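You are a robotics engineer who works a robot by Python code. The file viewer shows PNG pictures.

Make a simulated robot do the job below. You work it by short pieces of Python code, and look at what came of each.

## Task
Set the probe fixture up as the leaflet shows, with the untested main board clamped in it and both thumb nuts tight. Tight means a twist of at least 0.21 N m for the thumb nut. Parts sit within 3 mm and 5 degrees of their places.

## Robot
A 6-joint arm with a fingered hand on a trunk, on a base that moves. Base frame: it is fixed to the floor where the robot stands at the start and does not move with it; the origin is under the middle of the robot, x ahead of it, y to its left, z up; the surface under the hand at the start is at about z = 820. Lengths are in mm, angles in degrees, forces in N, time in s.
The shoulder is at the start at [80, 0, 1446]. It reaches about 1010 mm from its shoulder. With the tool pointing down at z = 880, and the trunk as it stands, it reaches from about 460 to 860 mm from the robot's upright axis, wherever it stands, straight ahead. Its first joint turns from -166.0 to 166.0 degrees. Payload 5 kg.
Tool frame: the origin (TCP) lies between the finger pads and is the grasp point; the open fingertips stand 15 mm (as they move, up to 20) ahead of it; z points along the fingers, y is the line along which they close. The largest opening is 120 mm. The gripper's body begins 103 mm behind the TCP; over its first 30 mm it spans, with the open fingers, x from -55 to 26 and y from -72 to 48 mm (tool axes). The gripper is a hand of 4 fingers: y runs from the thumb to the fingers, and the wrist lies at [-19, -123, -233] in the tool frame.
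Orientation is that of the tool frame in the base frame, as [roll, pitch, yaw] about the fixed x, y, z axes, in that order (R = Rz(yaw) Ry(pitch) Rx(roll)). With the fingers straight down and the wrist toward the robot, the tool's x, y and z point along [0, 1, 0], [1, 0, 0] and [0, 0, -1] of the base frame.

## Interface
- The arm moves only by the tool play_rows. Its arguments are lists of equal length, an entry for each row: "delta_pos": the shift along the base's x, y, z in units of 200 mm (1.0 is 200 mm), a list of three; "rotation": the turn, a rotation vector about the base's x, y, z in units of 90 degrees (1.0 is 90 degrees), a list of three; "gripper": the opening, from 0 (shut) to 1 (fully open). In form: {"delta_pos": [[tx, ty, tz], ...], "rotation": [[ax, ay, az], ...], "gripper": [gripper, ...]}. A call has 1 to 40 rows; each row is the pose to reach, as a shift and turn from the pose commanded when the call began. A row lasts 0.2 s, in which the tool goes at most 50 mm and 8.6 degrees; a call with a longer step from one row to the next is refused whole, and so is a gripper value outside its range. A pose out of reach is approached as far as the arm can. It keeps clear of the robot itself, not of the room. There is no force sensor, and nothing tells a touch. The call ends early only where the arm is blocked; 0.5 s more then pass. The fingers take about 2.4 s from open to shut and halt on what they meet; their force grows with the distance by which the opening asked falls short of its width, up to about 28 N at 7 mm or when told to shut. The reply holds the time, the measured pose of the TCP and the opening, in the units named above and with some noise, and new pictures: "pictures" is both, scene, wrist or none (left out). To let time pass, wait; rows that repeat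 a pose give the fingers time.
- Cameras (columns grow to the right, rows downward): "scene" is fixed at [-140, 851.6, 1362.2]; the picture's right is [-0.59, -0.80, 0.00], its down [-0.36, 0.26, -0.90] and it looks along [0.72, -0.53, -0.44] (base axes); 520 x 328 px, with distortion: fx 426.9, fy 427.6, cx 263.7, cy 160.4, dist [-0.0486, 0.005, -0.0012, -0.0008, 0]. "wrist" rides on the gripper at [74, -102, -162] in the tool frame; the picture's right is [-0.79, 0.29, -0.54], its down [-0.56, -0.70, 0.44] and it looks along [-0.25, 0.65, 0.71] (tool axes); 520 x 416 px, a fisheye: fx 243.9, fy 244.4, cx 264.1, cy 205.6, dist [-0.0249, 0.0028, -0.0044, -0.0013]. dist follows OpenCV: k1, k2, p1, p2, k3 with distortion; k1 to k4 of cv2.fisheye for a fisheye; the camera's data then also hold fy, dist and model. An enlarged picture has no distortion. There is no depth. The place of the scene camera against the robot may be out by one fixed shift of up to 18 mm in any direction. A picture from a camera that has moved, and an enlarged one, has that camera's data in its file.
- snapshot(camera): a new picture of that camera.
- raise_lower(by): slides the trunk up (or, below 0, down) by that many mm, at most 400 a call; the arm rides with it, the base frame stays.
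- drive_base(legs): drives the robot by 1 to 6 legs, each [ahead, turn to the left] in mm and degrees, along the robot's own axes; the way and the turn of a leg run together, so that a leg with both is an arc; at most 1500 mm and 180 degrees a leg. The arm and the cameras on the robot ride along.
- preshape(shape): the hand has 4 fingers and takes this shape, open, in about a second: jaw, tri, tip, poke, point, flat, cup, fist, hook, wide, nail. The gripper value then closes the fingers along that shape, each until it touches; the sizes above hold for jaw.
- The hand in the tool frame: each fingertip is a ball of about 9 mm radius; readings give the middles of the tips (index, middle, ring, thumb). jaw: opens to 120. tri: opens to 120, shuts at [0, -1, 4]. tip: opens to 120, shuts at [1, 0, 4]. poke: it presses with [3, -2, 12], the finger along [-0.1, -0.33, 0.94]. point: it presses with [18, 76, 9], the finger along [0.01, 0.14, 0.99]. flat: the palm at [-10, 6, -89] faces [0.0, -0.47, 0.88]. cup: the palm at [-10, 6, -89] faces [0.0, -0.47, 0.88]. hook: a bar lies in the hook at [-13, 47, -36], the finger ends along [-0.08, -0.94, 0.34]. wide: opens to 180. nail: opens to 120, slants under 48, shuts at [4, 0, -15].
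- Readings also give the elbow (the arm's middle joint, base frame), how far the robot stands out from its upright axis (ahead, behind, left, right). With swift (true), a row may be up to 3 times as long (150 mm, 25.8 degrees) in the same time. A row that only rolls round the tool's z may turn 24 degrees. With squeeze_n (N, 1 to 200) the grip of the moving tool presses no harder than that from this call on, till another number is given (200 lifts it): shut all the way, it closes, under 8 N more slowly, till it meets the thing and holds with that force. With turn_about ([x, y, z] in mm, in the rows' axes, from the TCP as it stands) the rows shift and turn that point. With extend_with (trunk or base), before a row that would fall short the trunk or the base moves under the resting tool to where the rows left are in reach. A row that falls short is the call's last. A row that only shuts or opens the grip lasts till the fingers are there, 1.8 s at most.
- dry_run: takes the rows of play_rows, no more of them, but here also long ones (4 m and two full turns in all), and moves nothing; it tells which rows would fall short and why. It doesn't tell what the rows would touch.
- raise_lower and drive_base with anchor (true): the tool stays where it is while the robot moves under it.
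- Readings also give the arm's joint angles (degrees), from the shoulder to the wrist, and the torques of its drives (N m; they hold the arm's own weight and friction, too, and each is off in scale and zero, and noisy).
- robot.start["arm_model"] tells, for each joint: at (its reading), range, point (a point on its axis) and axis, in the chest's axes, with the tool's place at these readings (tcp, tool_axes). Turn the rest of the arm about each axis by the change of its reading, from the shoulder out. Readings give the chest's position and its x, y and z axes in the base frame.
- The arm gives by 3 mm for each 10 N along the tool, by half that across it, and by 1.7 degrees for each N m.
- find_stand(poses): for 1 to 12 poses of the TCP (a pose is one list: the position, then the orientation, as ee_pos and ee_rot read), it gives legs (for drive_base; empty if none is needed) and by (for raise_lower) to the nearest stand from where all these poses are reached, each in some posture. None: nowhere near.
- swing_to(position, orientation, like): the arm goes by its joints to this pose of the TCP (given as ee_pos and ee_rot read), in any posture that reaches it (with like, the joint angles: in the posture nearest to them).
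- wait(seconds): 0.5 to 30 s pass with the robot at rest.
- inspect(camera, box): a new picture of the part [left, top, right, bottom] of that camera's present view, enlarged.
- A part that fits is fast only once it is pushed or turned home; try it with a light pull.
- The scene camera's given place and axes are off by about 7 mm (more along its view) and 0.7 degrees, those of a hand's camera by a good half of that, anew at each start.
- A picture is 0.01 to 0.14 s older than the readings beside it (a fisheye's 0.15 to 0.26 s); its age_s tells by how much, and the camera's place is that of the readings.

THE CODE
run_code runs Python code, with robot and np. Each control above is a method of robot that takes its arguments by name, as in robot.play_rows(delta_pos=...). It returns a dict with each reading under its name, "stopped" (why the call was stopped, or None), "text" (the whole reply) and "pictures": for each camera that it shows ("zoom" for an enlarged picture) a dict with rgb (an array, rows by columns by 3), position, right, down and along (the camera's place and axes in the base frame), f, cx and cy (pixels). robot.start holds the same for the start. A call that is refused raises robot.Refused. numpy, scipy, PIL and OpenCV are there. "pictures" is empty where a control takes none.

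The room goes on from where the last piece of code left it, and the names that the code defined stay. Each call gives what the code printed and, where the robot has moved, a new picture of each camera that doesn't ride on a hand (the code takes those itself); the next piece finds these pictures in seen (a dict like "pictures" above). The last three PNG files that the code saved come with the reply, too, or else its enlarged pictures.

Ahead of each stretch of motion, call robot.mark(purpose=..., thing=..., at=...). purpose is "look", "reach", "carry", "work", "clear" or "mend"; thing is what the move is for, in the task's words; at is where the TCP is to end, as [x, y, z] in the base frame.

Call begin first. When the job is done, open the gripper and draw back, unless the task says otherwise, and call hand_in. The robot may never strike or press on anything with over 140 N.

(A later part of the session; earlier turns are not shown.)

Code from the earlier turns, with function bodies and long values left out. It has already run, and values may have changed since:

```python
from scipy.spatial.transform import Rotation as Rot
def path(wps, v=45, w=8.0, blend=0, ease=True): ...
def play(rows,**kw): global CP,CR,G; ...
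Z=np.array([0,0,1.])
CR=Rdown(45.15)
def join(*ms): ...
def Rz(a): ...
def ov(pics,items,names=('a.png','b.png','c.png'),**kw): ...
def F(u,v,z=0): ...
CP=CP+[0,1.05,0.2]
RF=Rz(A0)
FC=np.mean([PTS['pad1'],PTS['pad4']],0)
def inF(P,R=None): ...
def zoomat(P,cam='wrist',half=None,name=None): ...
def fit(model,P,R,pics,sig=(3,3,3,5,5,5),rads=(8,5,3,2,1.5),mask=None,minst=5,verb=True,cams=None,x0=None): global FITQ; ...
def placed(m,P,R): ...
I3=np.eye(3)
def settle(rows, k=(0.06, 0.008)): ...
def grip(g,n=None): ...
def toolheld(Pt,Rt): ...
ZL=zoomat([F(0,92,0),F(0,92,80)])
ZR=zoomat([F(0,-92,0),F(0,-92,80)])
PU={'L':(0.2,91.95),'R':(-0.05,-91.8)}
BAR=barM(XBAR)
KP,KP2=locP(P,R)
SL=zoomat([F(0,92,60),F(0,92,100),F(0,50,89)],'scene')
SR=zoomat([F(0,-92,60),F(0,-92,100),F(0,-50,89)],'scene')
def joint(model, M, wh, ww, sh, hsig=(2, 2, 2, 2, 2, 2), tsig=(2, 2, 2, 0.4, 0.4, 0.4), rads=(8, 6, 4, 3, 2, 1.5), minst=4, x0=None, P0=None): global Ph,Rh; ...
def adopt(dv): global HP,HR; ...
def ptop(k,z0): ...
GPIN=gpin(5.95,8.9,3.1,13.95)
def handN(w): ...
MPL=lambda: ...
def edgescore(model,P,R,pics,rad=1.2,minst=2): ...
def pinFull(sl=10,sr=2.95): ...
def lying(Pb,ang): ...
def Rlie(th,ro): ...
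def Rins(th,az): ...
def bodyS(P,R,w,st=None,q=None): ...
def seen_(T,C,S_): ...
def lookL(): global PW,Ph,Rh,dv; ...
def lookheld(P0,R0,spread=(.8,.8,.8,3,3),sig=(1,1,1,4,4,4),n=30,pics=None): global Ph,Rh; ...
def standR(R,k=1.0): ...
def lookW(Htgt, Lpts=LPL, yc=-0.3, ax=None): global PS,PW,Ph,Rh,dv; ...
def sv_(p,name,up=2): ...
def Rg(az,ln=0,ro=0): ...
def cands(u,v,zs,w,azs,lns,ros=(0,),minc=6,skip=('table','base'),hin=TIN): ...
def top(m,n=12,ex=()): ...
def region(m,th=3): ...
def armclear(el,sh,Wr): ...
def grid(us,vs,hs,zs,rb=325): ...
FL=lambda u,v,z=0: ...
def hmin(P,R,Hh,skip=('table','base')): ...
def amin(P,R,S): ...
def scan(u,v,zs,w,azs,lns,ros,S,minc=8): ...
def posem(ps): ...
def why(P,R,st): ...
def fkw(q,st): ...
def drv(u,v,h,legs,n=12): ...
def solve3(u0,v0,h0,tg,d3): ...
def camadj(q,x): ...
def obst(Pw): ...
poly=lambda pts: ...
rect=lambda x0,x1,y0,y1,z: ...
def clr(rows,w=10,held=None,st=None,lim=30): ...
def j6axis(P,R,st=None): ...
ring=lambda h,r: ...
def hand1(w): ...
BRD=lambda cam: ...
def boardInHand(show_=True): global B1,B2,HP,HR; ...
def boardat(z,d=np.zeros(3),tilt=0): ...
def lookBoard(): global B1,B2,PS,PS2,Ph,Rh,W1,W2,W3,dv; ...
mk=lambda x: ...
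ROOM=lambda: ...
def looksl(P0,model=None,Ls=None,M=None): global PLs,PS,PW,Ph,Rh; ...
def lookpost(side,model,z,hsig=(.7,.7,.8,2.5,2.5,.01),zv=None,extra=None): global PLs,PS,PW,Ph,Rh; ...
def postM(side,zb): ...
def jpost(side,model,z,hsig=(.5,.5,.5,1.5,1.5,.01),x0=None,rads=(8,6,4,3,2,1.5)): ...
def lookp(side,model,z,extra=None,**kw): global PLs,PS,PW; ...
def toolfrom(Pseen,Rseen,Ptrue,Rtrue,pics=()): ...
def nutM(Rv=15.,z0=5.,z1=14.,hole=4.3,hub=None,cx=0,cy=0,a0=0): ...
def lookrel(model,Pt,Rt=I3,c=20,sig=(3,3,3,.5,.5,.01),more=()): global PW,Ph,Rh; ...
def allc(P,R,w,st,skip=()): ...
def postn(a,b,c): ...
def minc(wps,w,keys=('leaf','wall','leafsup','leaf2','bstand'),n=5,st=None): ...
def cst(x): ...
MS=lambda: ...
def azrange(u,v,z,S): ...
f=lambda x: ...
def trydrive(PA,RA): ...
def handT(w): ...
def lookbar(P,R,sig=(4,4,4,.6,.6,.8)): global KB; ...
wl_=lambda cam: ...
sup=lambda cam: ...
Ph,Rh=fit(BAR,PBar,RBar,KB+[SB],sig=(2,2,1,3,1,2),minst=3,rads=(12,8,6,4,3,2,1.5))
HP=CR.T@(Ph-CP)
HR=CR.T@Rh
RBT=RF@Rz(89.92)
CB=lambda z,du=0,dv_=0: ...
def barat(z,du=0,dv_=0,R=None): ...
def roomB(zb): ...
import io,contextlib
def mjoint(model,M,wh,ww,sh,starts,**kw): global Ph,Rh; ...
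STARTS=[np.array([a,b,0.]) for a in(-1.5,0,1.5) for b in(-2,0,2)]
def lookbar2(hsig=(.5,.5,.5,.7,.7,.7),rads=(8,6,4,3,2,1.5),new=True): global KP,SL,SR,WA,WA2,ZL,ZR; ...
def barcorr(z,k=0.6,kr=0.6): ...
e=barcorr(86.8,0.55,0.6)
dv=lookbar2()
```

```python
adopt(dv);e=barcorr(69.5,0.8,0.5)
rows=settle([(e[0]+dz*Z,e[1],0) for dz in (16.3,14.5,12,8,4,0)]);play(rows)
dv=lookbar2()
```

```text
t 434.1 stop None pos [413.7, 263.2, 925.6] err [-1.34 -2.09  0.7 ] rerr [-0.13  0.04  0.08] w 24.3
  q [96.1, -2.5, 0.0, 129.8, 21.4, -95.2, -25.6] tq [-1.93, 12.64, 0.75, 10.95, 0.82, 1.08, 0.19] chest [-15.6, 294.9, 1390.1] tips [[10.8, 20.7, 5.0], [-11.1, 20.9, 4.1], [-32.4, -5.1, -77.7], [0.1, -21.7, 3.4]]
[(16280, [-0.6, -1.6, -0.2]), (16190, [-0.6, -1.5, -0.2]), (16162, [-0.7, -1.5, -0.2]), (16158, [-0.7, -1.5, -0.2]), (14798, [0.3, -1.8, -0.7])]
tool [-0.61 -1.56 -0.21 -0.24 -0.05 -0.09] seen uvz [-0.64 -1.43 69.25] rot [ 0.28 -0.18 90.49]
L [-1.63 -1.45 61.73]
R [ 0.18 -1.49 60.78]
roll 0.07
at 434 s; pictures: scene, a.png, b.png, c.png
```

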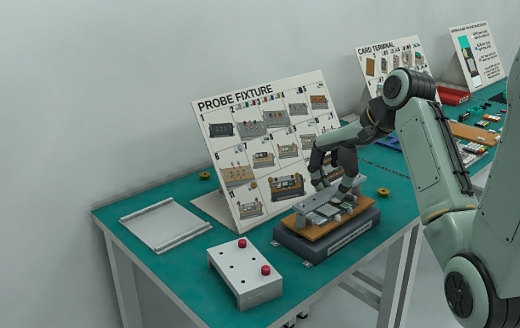

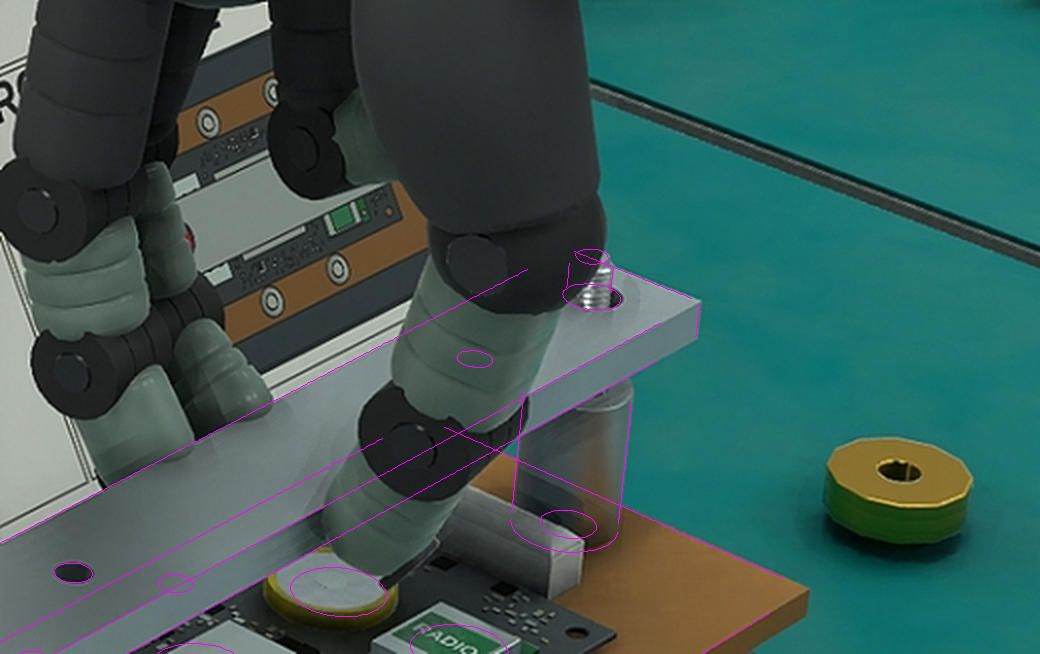

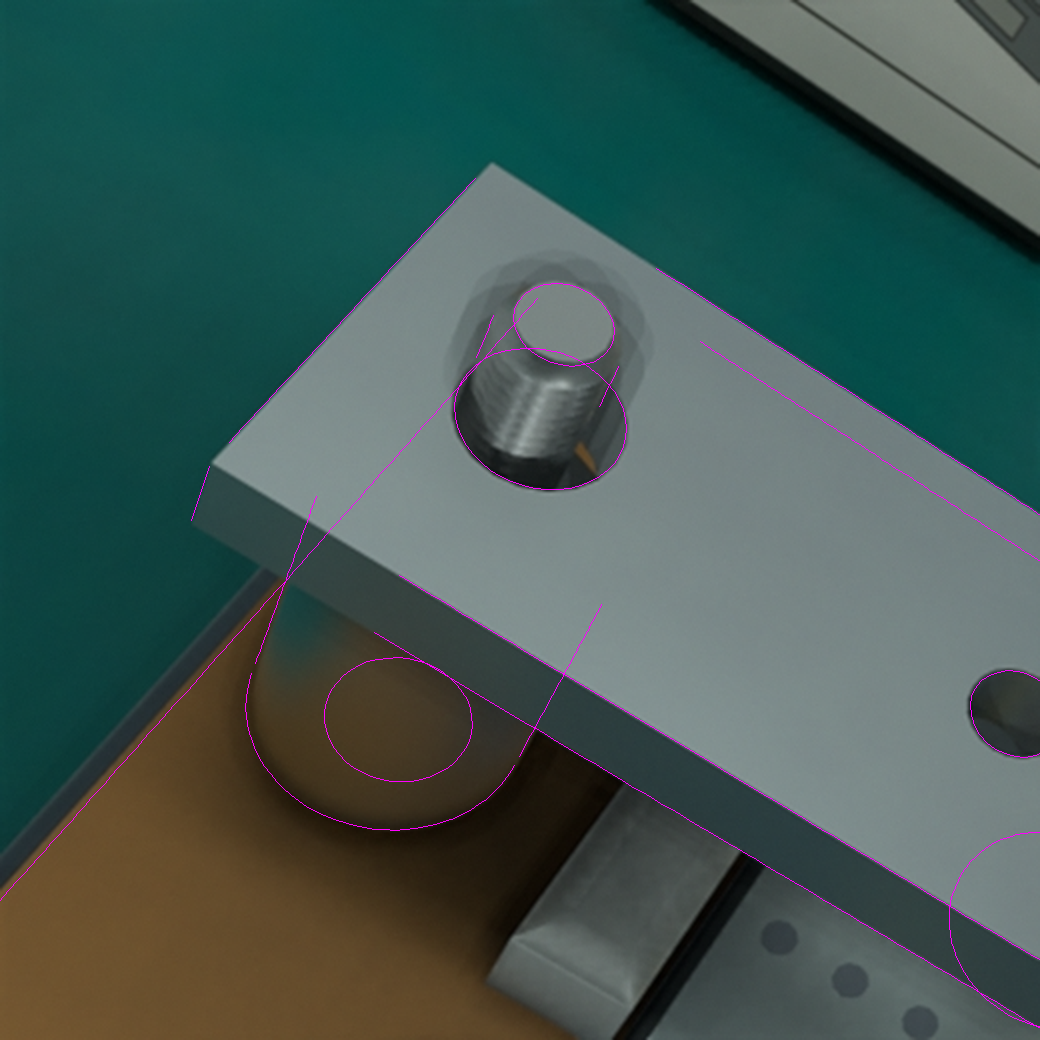

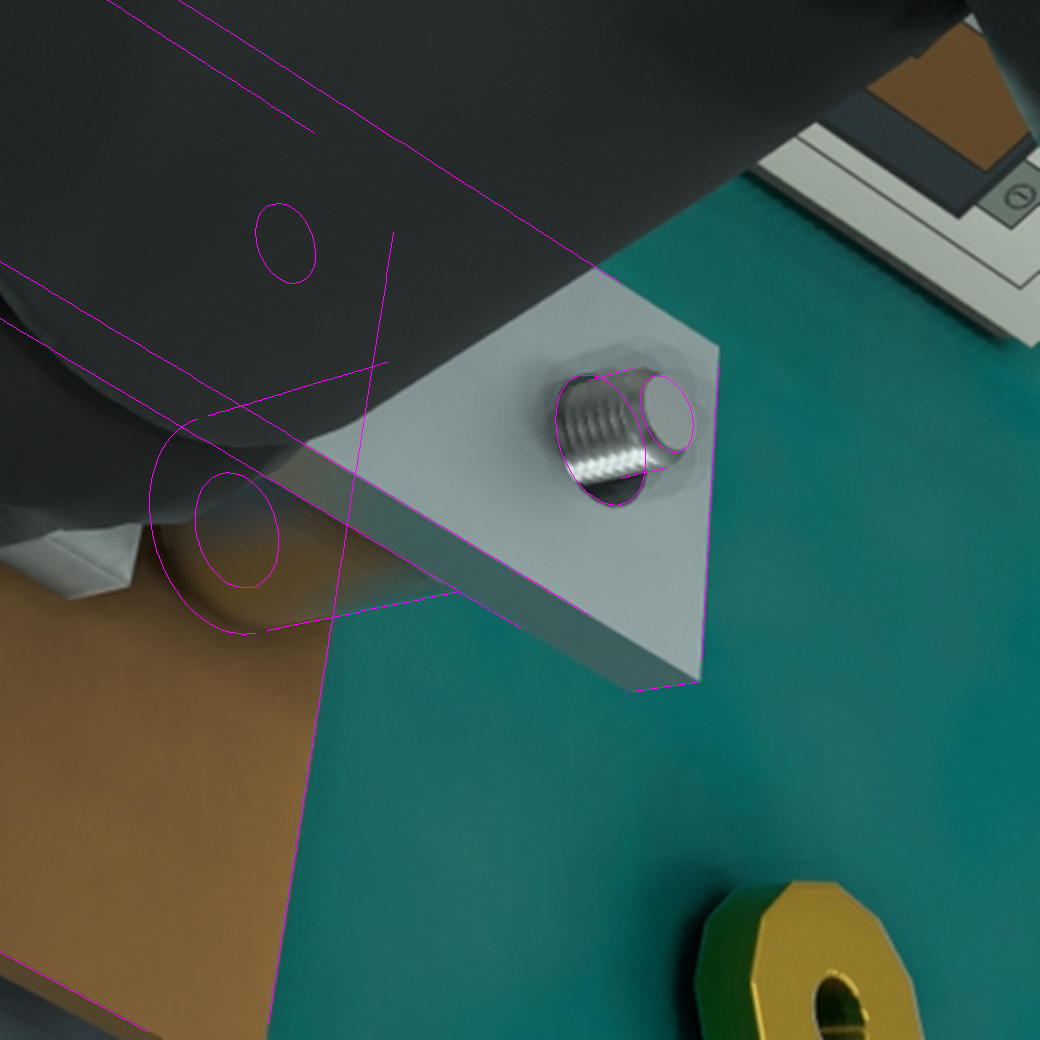

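```python
adopt(dv);e=barcorr(66.6,0.7,0.7)
rows=settle([(e[0]+dz*Z,e[1],0) for dz in (1.5,0)]);play(rows)
dv=lookbar2()
```

```text
t 435.0 stop None pos [414.8, 264.4, 922.0] err [-0.02 -0.43 -0.03] rerr [0.31 0.16 0.56] w 24.3
  q [95.9, -2.6, 0.0, 129.3, 21.3, -94.6, -25.7] tq [-2.07, 13.04, 0.68, 10.62, 0.84, 1.19, 0.2] chest [-15.6, 294.9, 1390.1] tips [[10.8, 20.7, 5.0], [-11.1, 20.9, 4.1], [-32.4, -5.1, -77.7], [0.1, -21.7, 3.4]]
[(16300, [1.1, -0.9, -0.4]), (16293, [0.9, -0.6, -0.1]), (16268, [1.1, -1.0, -0.4]), (16201, [0.8, -0.5, -0.0]), (16198, [0.8, -0.5, 0.0])]
tool [ 1.15 -0.92 -0.4   0.15  0.37  0.3 ] seen uvz [ 0.93 -1.43 66.15] rot [ 0.24  0.06 90.67]
L [-0.37 -1.47 58.34]
R [ 2.03 -1.51 57.95]
roll 0.19
at 435 s; pictures: scene, a.png, b.png, c.png
```

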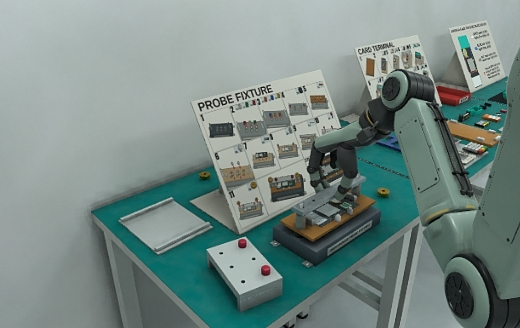

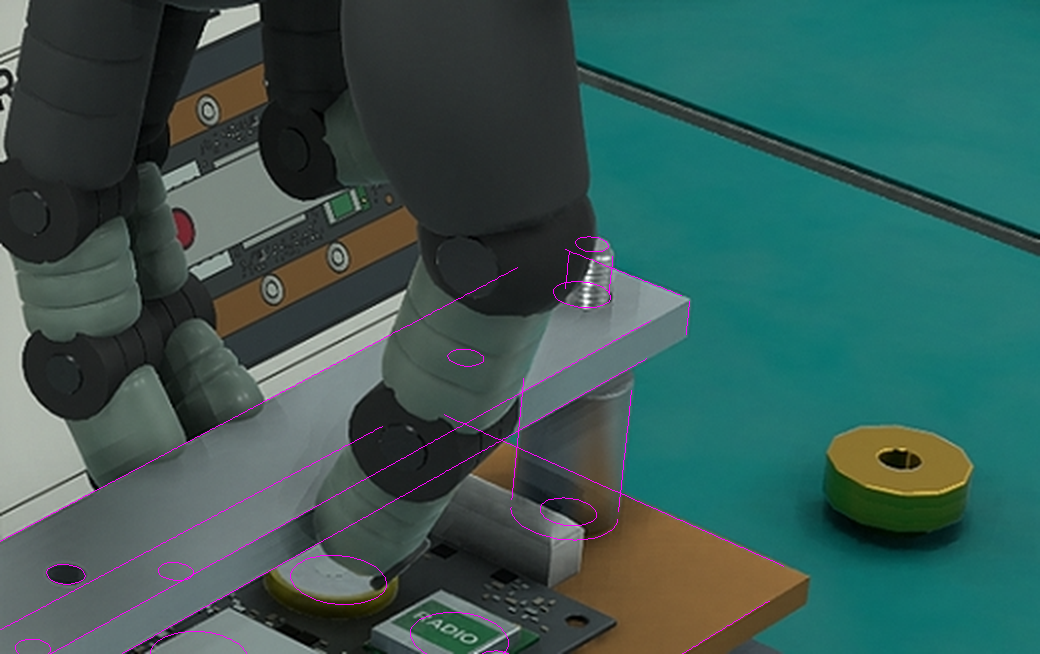

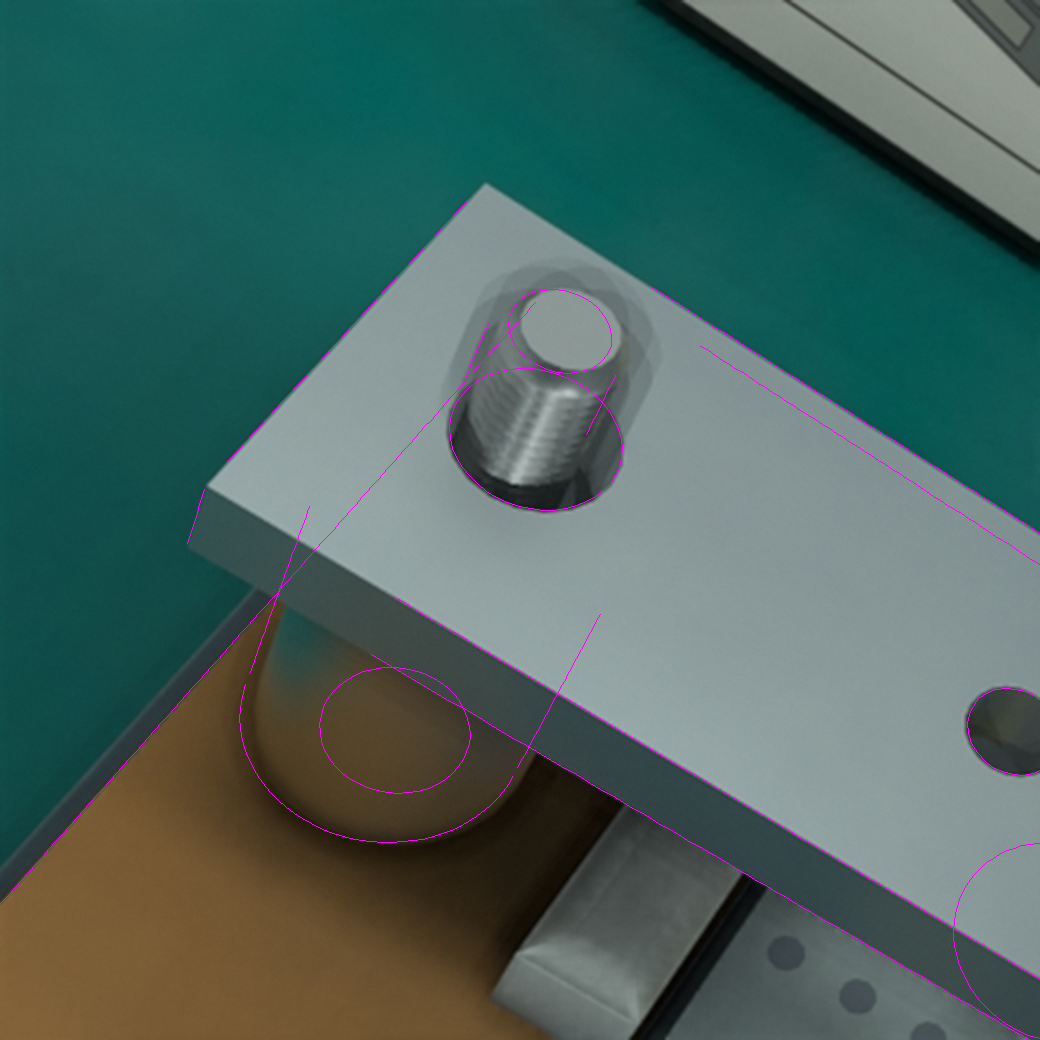

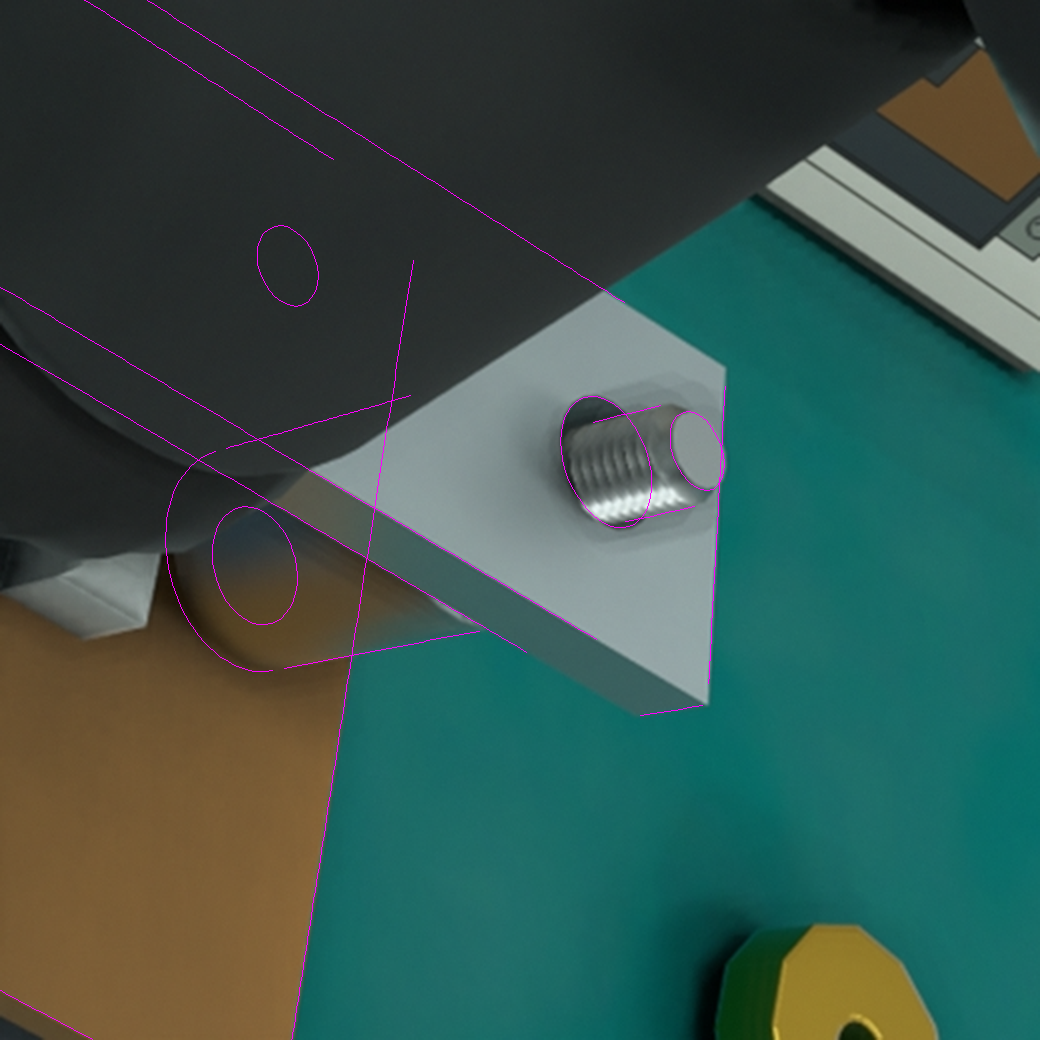

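```python
adopt(dv)
def barrel(du=0,dv_=0,dz=0,yaw=0,P0=None,R0=None):
    P=(CP+CR@HP) if P0 is None else P0;R=(CR@HR) if R0 is None else R0;a,b=toolheld(P+RF@[du,dv_,dz],Rz(yaw)@R);return (a,b,0)
rows=settle([barrel(-0.3,0.4,-0.5,-0.25),barrel(-0.55,0.8,-1.0,-0.5),barrel(-0.6,0.9,-1.6,-0.55)]);play(rows)
def lookbar3():
    global ZL,ZR,SL,SR,KP,WA,WA2
    P,R=CP+CR@HP,CR@HR;z=P[2]-FC[2]
    KP=zoomat([P+R@[a,b,0] for a in(10,105) for b in(-15,15)])
    ZL=zoomat([F(0,100,z),F(0,84,78)]);ZR=zoomat([F(0,-100,z),F(0,-84,78)]);WA=zoomat([F(-45,105,20),F(-45,0,20)]);WA2=zoomat([F(-45,-105,20),F(-45,0,20)])
    SL=zoomat([F(0,92,z-25),F(0,92,z+10),F(0,50,z)],'scene');SR=zoomat([F(0,-92,z-25),F(0,-92,z+10),F(0,-50,z)],'scene')
    M=join(placed(join(ptop('L',z+1),ptop('R',z+1)),FC,RF),lambda cam:[L for L in MPL()(cam) if (RF.T@(L.mean(0)-FC))[0]<-40])
    dv=mjoint(BAR,M,[KP,ZL,ZR],[ZL,ZR,WA,WA2],[SL,SR],STARTS,hsig=(.7,.7,.7,1,1,1),rads=(8,6,4,3,2,1.5),minst=3)
    for s,k in((1,'L'),(-1,'R')): print(k,(RF.T@(Ph+Rh@[91.9*s,0,-8]-FC)-[*PU[k],0]).round(2))
    print('roll',round(float((RF.T@Rh[:,2])[0]*57.3),2))
    ov([SL,ZL,ZR],[(BAR,Ph,Rh),(M,np.zeros(3),I3)]);return dv
dv=lookbar3()
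```

```text
t 436.1 stop None pos [414.7, 265.9, 921.9] err [-0.59  1.15  1.87] rerr [ 0.05 -0.23  0.31] w 24.3
  q [95.5, -3.0, 0.0, 129.5, 20.8, -94.3, -25.0] tq [-1.48, 12.12, 0.91, 10.31, 0.93, 1.23, 0.17] chest [-15.6, 295.0, 1390.1] tips [[10.8, 20.7, 5.0], [-11.1, 20.9, 4.1], [-32.4, -5.1, -77.7], [0.1, -21.7, 3.4]]
[(12943, [0.6, 0.7, 0.7]), (12922, [0.6, 0.7, 0.7]), (12887, [0.3, 1.1, 0.8]), (12845, [0.8, 0.2, 0.6]), (12789, [2.9, -1.7, -1.2])]
tool [ 0.57  0.7   0.72 -0.09 -0.06  0.16] seen uvz [ 0.94  0.07 65.29] rot [ 0.22  0.15 90.16]
L [ 0.44  0.03 57.36]
R [ 1.21 -0.02 57.21]
roll 0.24
at 436 s; pictures: scene, a.png, b.png, c.png
```

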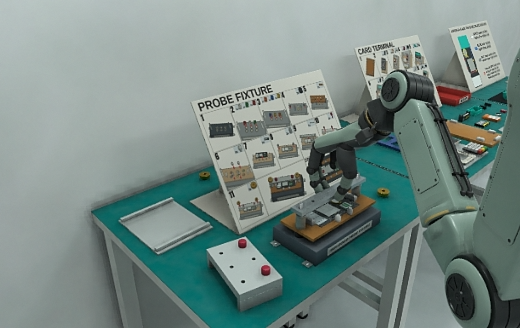

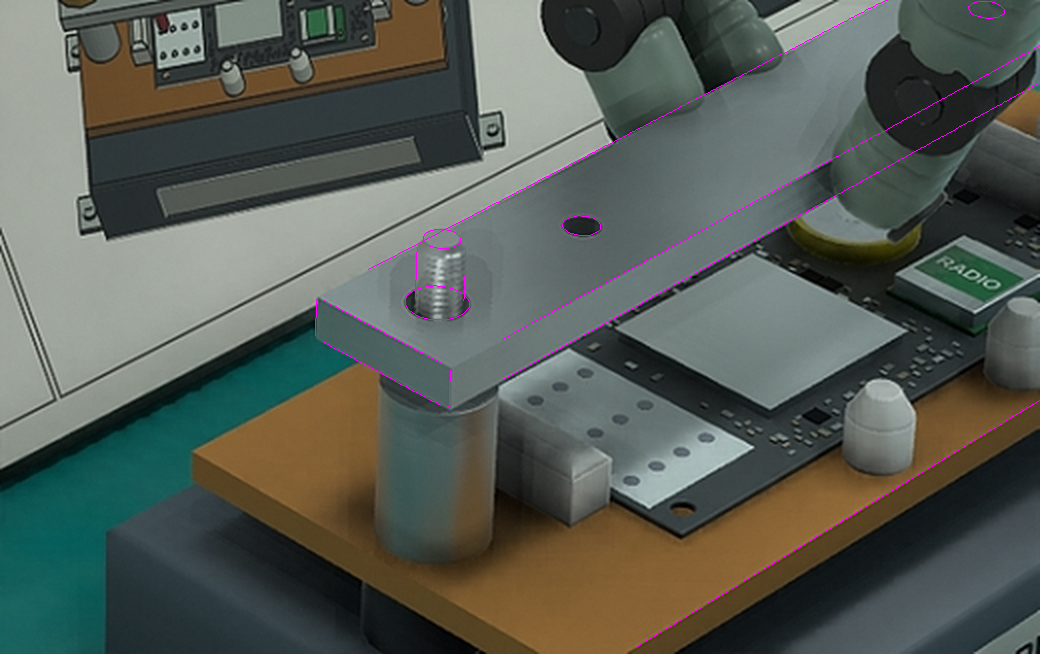

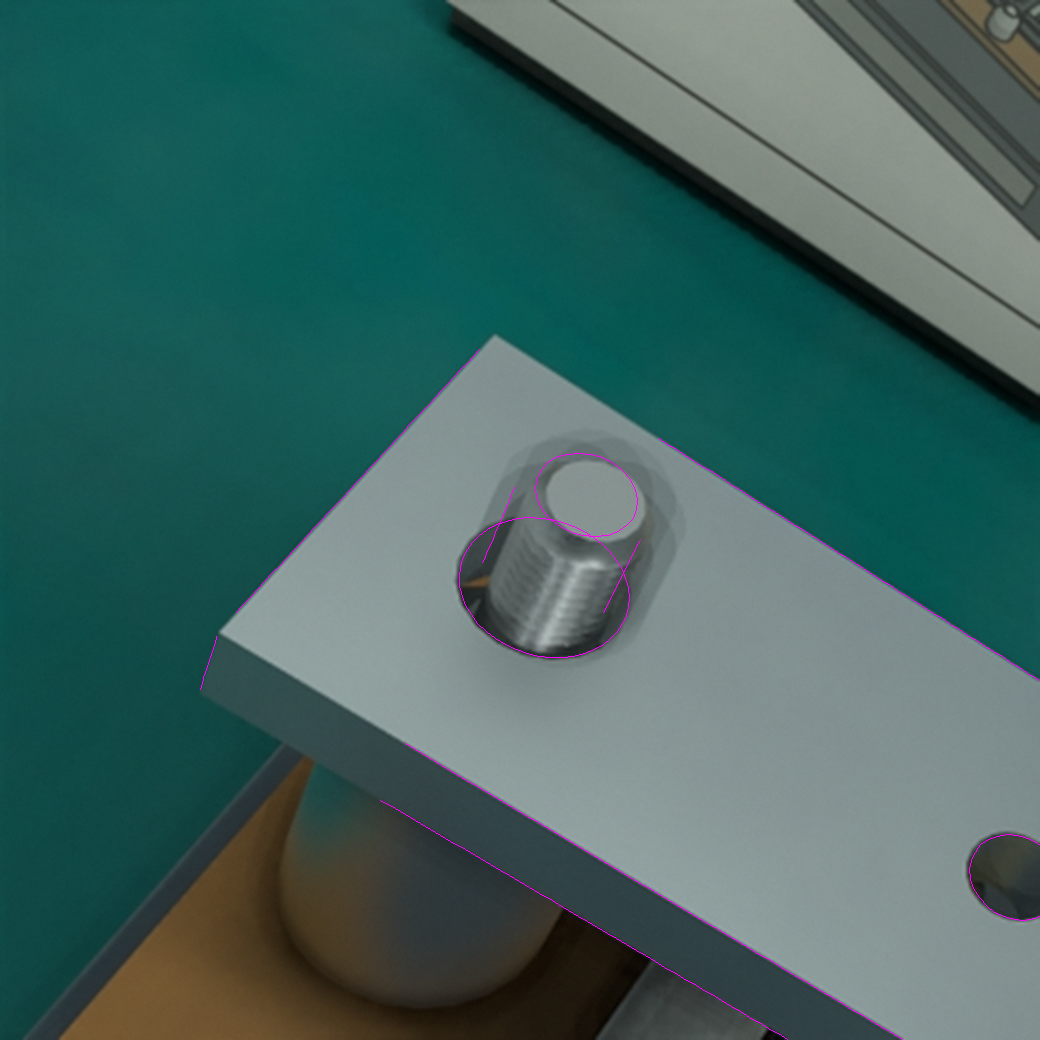

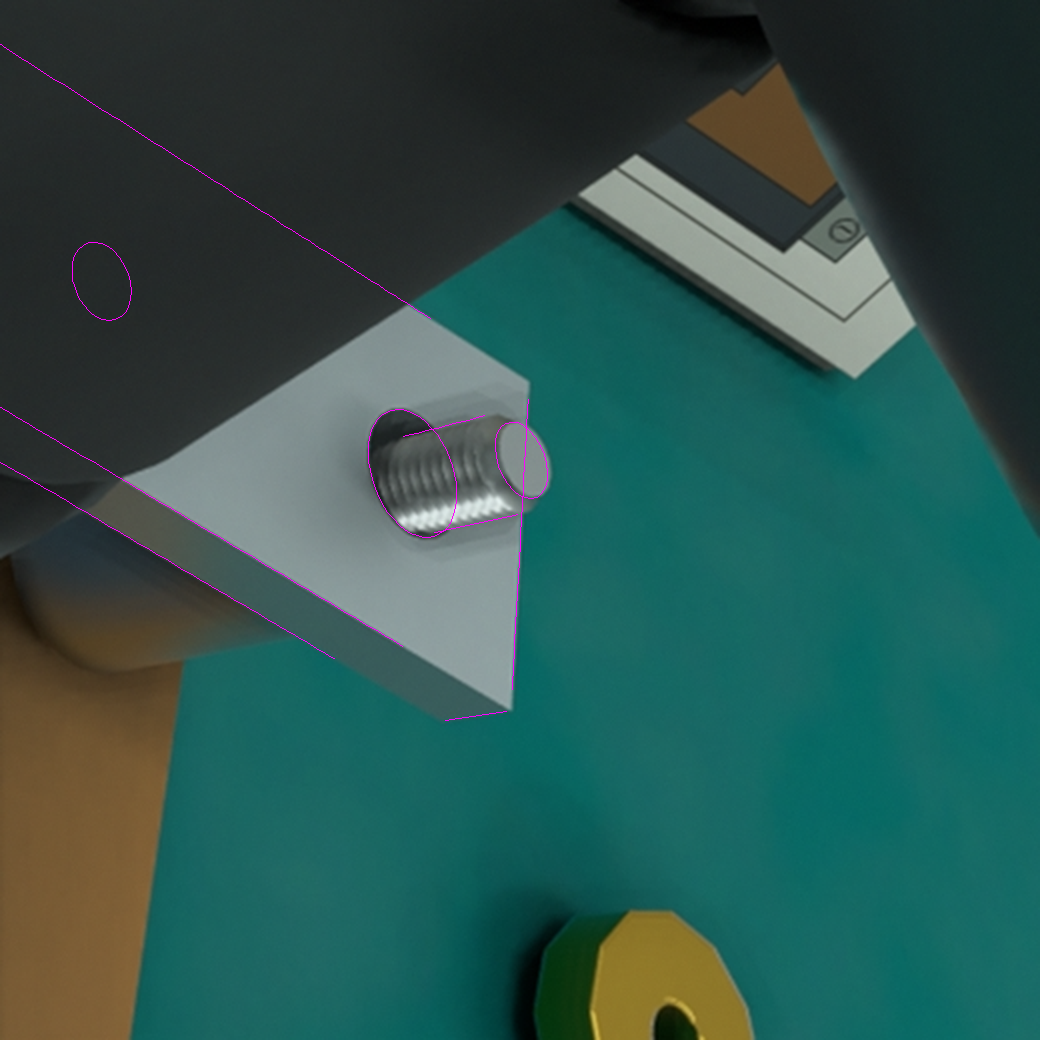

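```python
adopt(dv)
rows=settle([barrel(-0.5,-0.2,-0.3,-0.1),barrel(-0.8,-0.3,-1.0,-0.15),barrel(-0.8,-0.3,-2.2,-0.15)]);play(rows)
dv=lookbar3()
```

```text
t 437.2 stop None pos [412.6, 265.2, 918.9] err [-2.49  0.13  0.36] rerr [ 0.25 -0.16 -0.19] w 24.3
  q [95.5, -3.3, 0.0, 129.5, 20.5, -93.7, -24.7] tq [-1.78, 12.14, 0.95, 10.78, 0.84, 1.03, 0.15] chest [-15.6, 295.0, 1390.1] tips [[10.8, 20.7, 5.0], [-11.1, 20.9, 4.1], [-32.4, -5.1, -77.7], [0.1, -21.7, 3.4]]
[(12979, [-0.7, 0.8, 0.2]), (12947, [-0.6, 0.7, 0.2]), (12897, [-0.5, 0.6, 0.1]), (12873, [-0.8, 1.0, 0.3]), (12861, [-0.2, -0.0, 0.0])]
tool [-0.65  0.85  0.21  0.12 -0.18 -0.37] seen uvz [-0.43  0.6  63.34] rot [ 0.38 -0.08 89.94]
L [-0.56  0.59 55.81]
R [-0.5   0.55 54.87]
roll 0.19
at 437 s; pictures: scene, a.png, b.png, c.png
```

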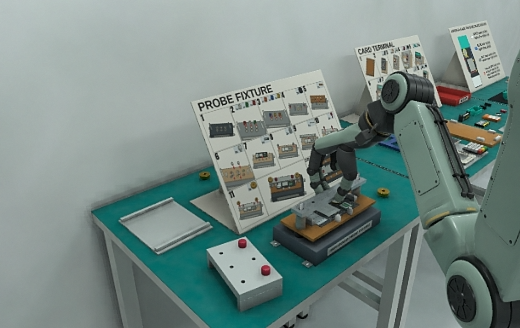

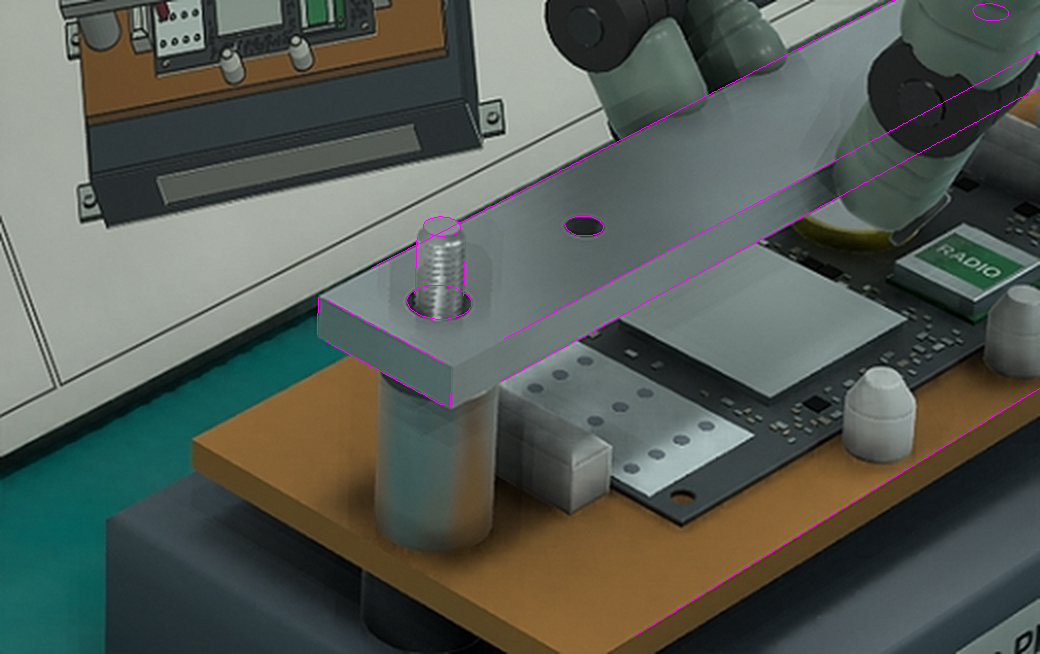

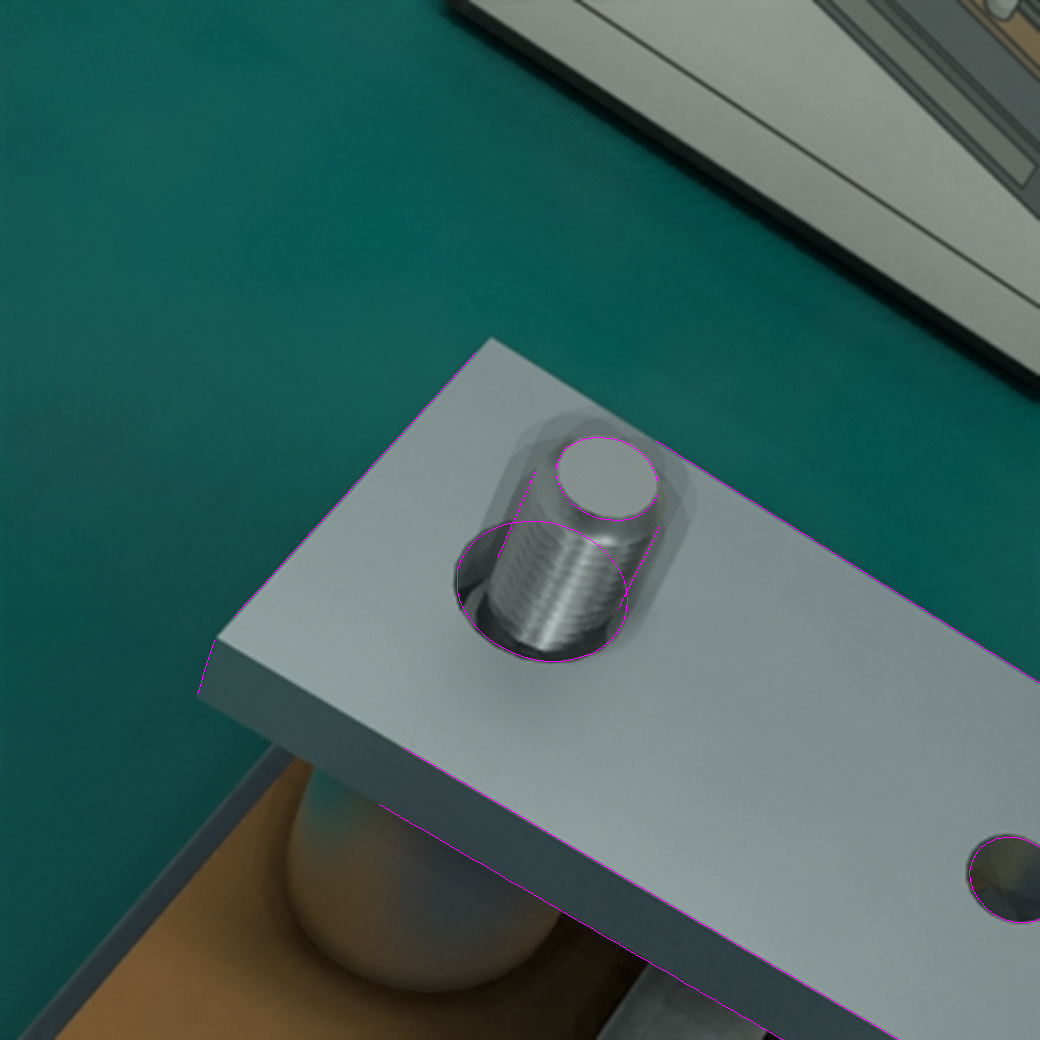

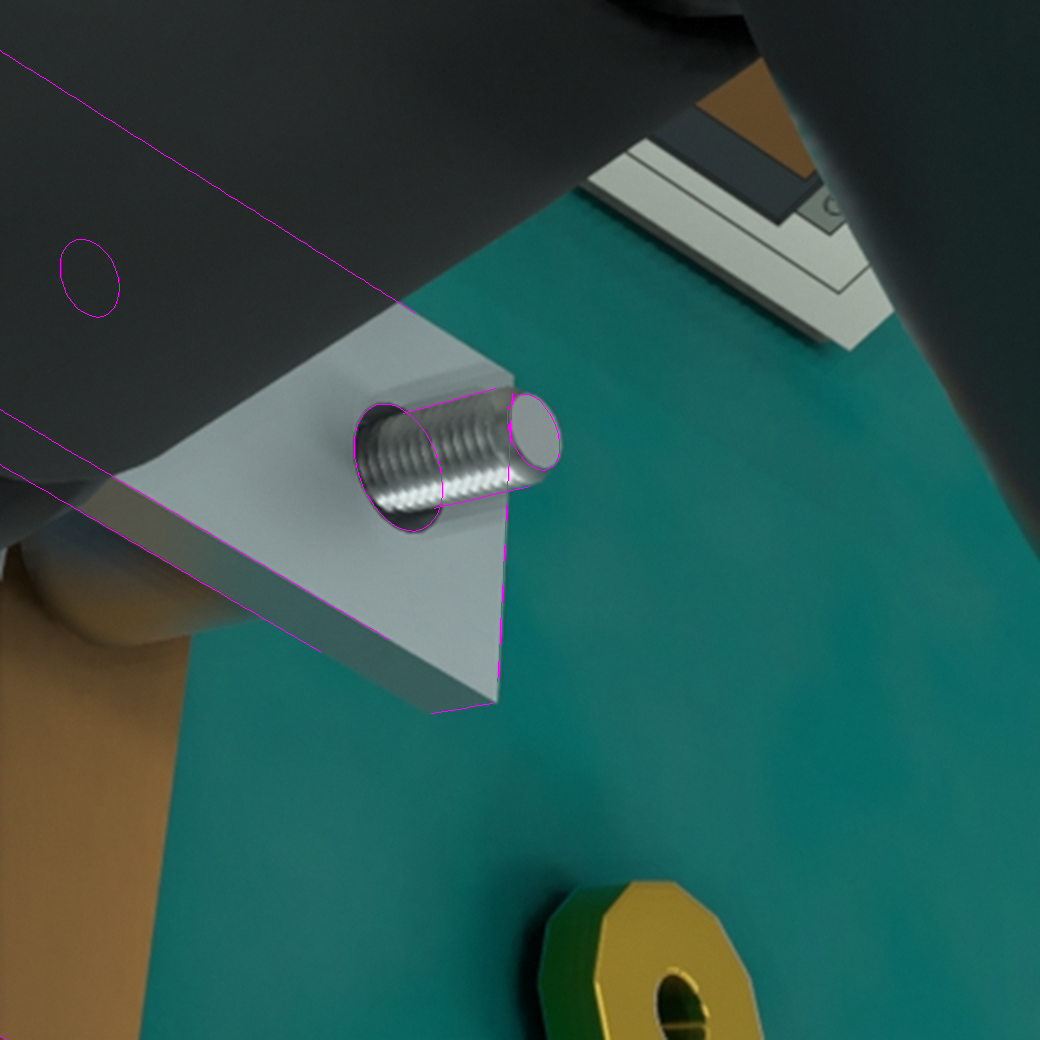

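```python
adopt(dv)
play([barrel(0.15,-0.2,-2),barrel(0.25,-0.3,-4.2),barrel(0.25,-0.3,-5.3)])
robot.mark(purpose='clear',thing='clamp bar',at=[float(x) for x in CP+60*Z]);grip(48/120)
SB=zoomat([CB(58)+RBT@[a,b,0] for a in(-105,105) for b in(-15,15)]+[F(0,92,30)],'scene')
PBr,RBr=fit(BAR,CB(58.1),RBT,[SB],sig=(.4,.4,2,1,1,.3),minst=3);print(inF(PBr,RBr));ov([SB],[(BAR,PBr,RBr)])
ZR=zoomat([F(0,-100,58),F(0,-84,78)]);ZL=zoomat([F(0,100,58),F(0,84,78)]);ov([ZL,ZR],[],names=['b.png','c.png'])
```

```text
t 438.0 stop None pos [413.3, 266.0, 915.1] err [-1.42  0.35  1.64] rerr [ 0.14 -0.08  0.17] w 24.3
  q [95.5, -3.8, 0.0, 129.0, 20.5, -92.8, -25.1] tq [-1.71, 10.88, 0.94, 10.08, 0.63, 0.58, 0.12] chest [-15.5, 295.0, 1390.1] tips [[10.8, 20.7, 5.0], [-11.1, 20.9, 4.1], [-32.4, -5.1, -77.7], [0.1, -21.7, 3.4]]
t 439.5 stop None pos [412.8, 266.0, 913.4] err [-1.92  0.35 -0.06] rerr [0.13 0.02 0.18] w 47.5
  q [95.5, -3.8, 0.0, 128.8, 20.5, -92.6, -25.2] tq [-1.88, 12.42, 0.85, 10.32, 0.74, 0.98, 0.17] chest [-15.7, 295.0, 1390.1] tips [[10.9, 33.0, 4.6], [-11.5, 33.6, 5.3], [-33.2, -9.1, -66.5], [-0.4, -34.4, 3.3]]
fit d [-0.23 -0.19  0.15  0.01 -0.18 -0.03] sd [0.28 0.29 0.24 0.07 0.22 0.07] n [750] inl 0.99
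uvz [-0.17 -0.09 58.25] rot [-0.15 -0.14 89.89]
at 440 s; pictures: scene, a.png, b.png, c.png
```

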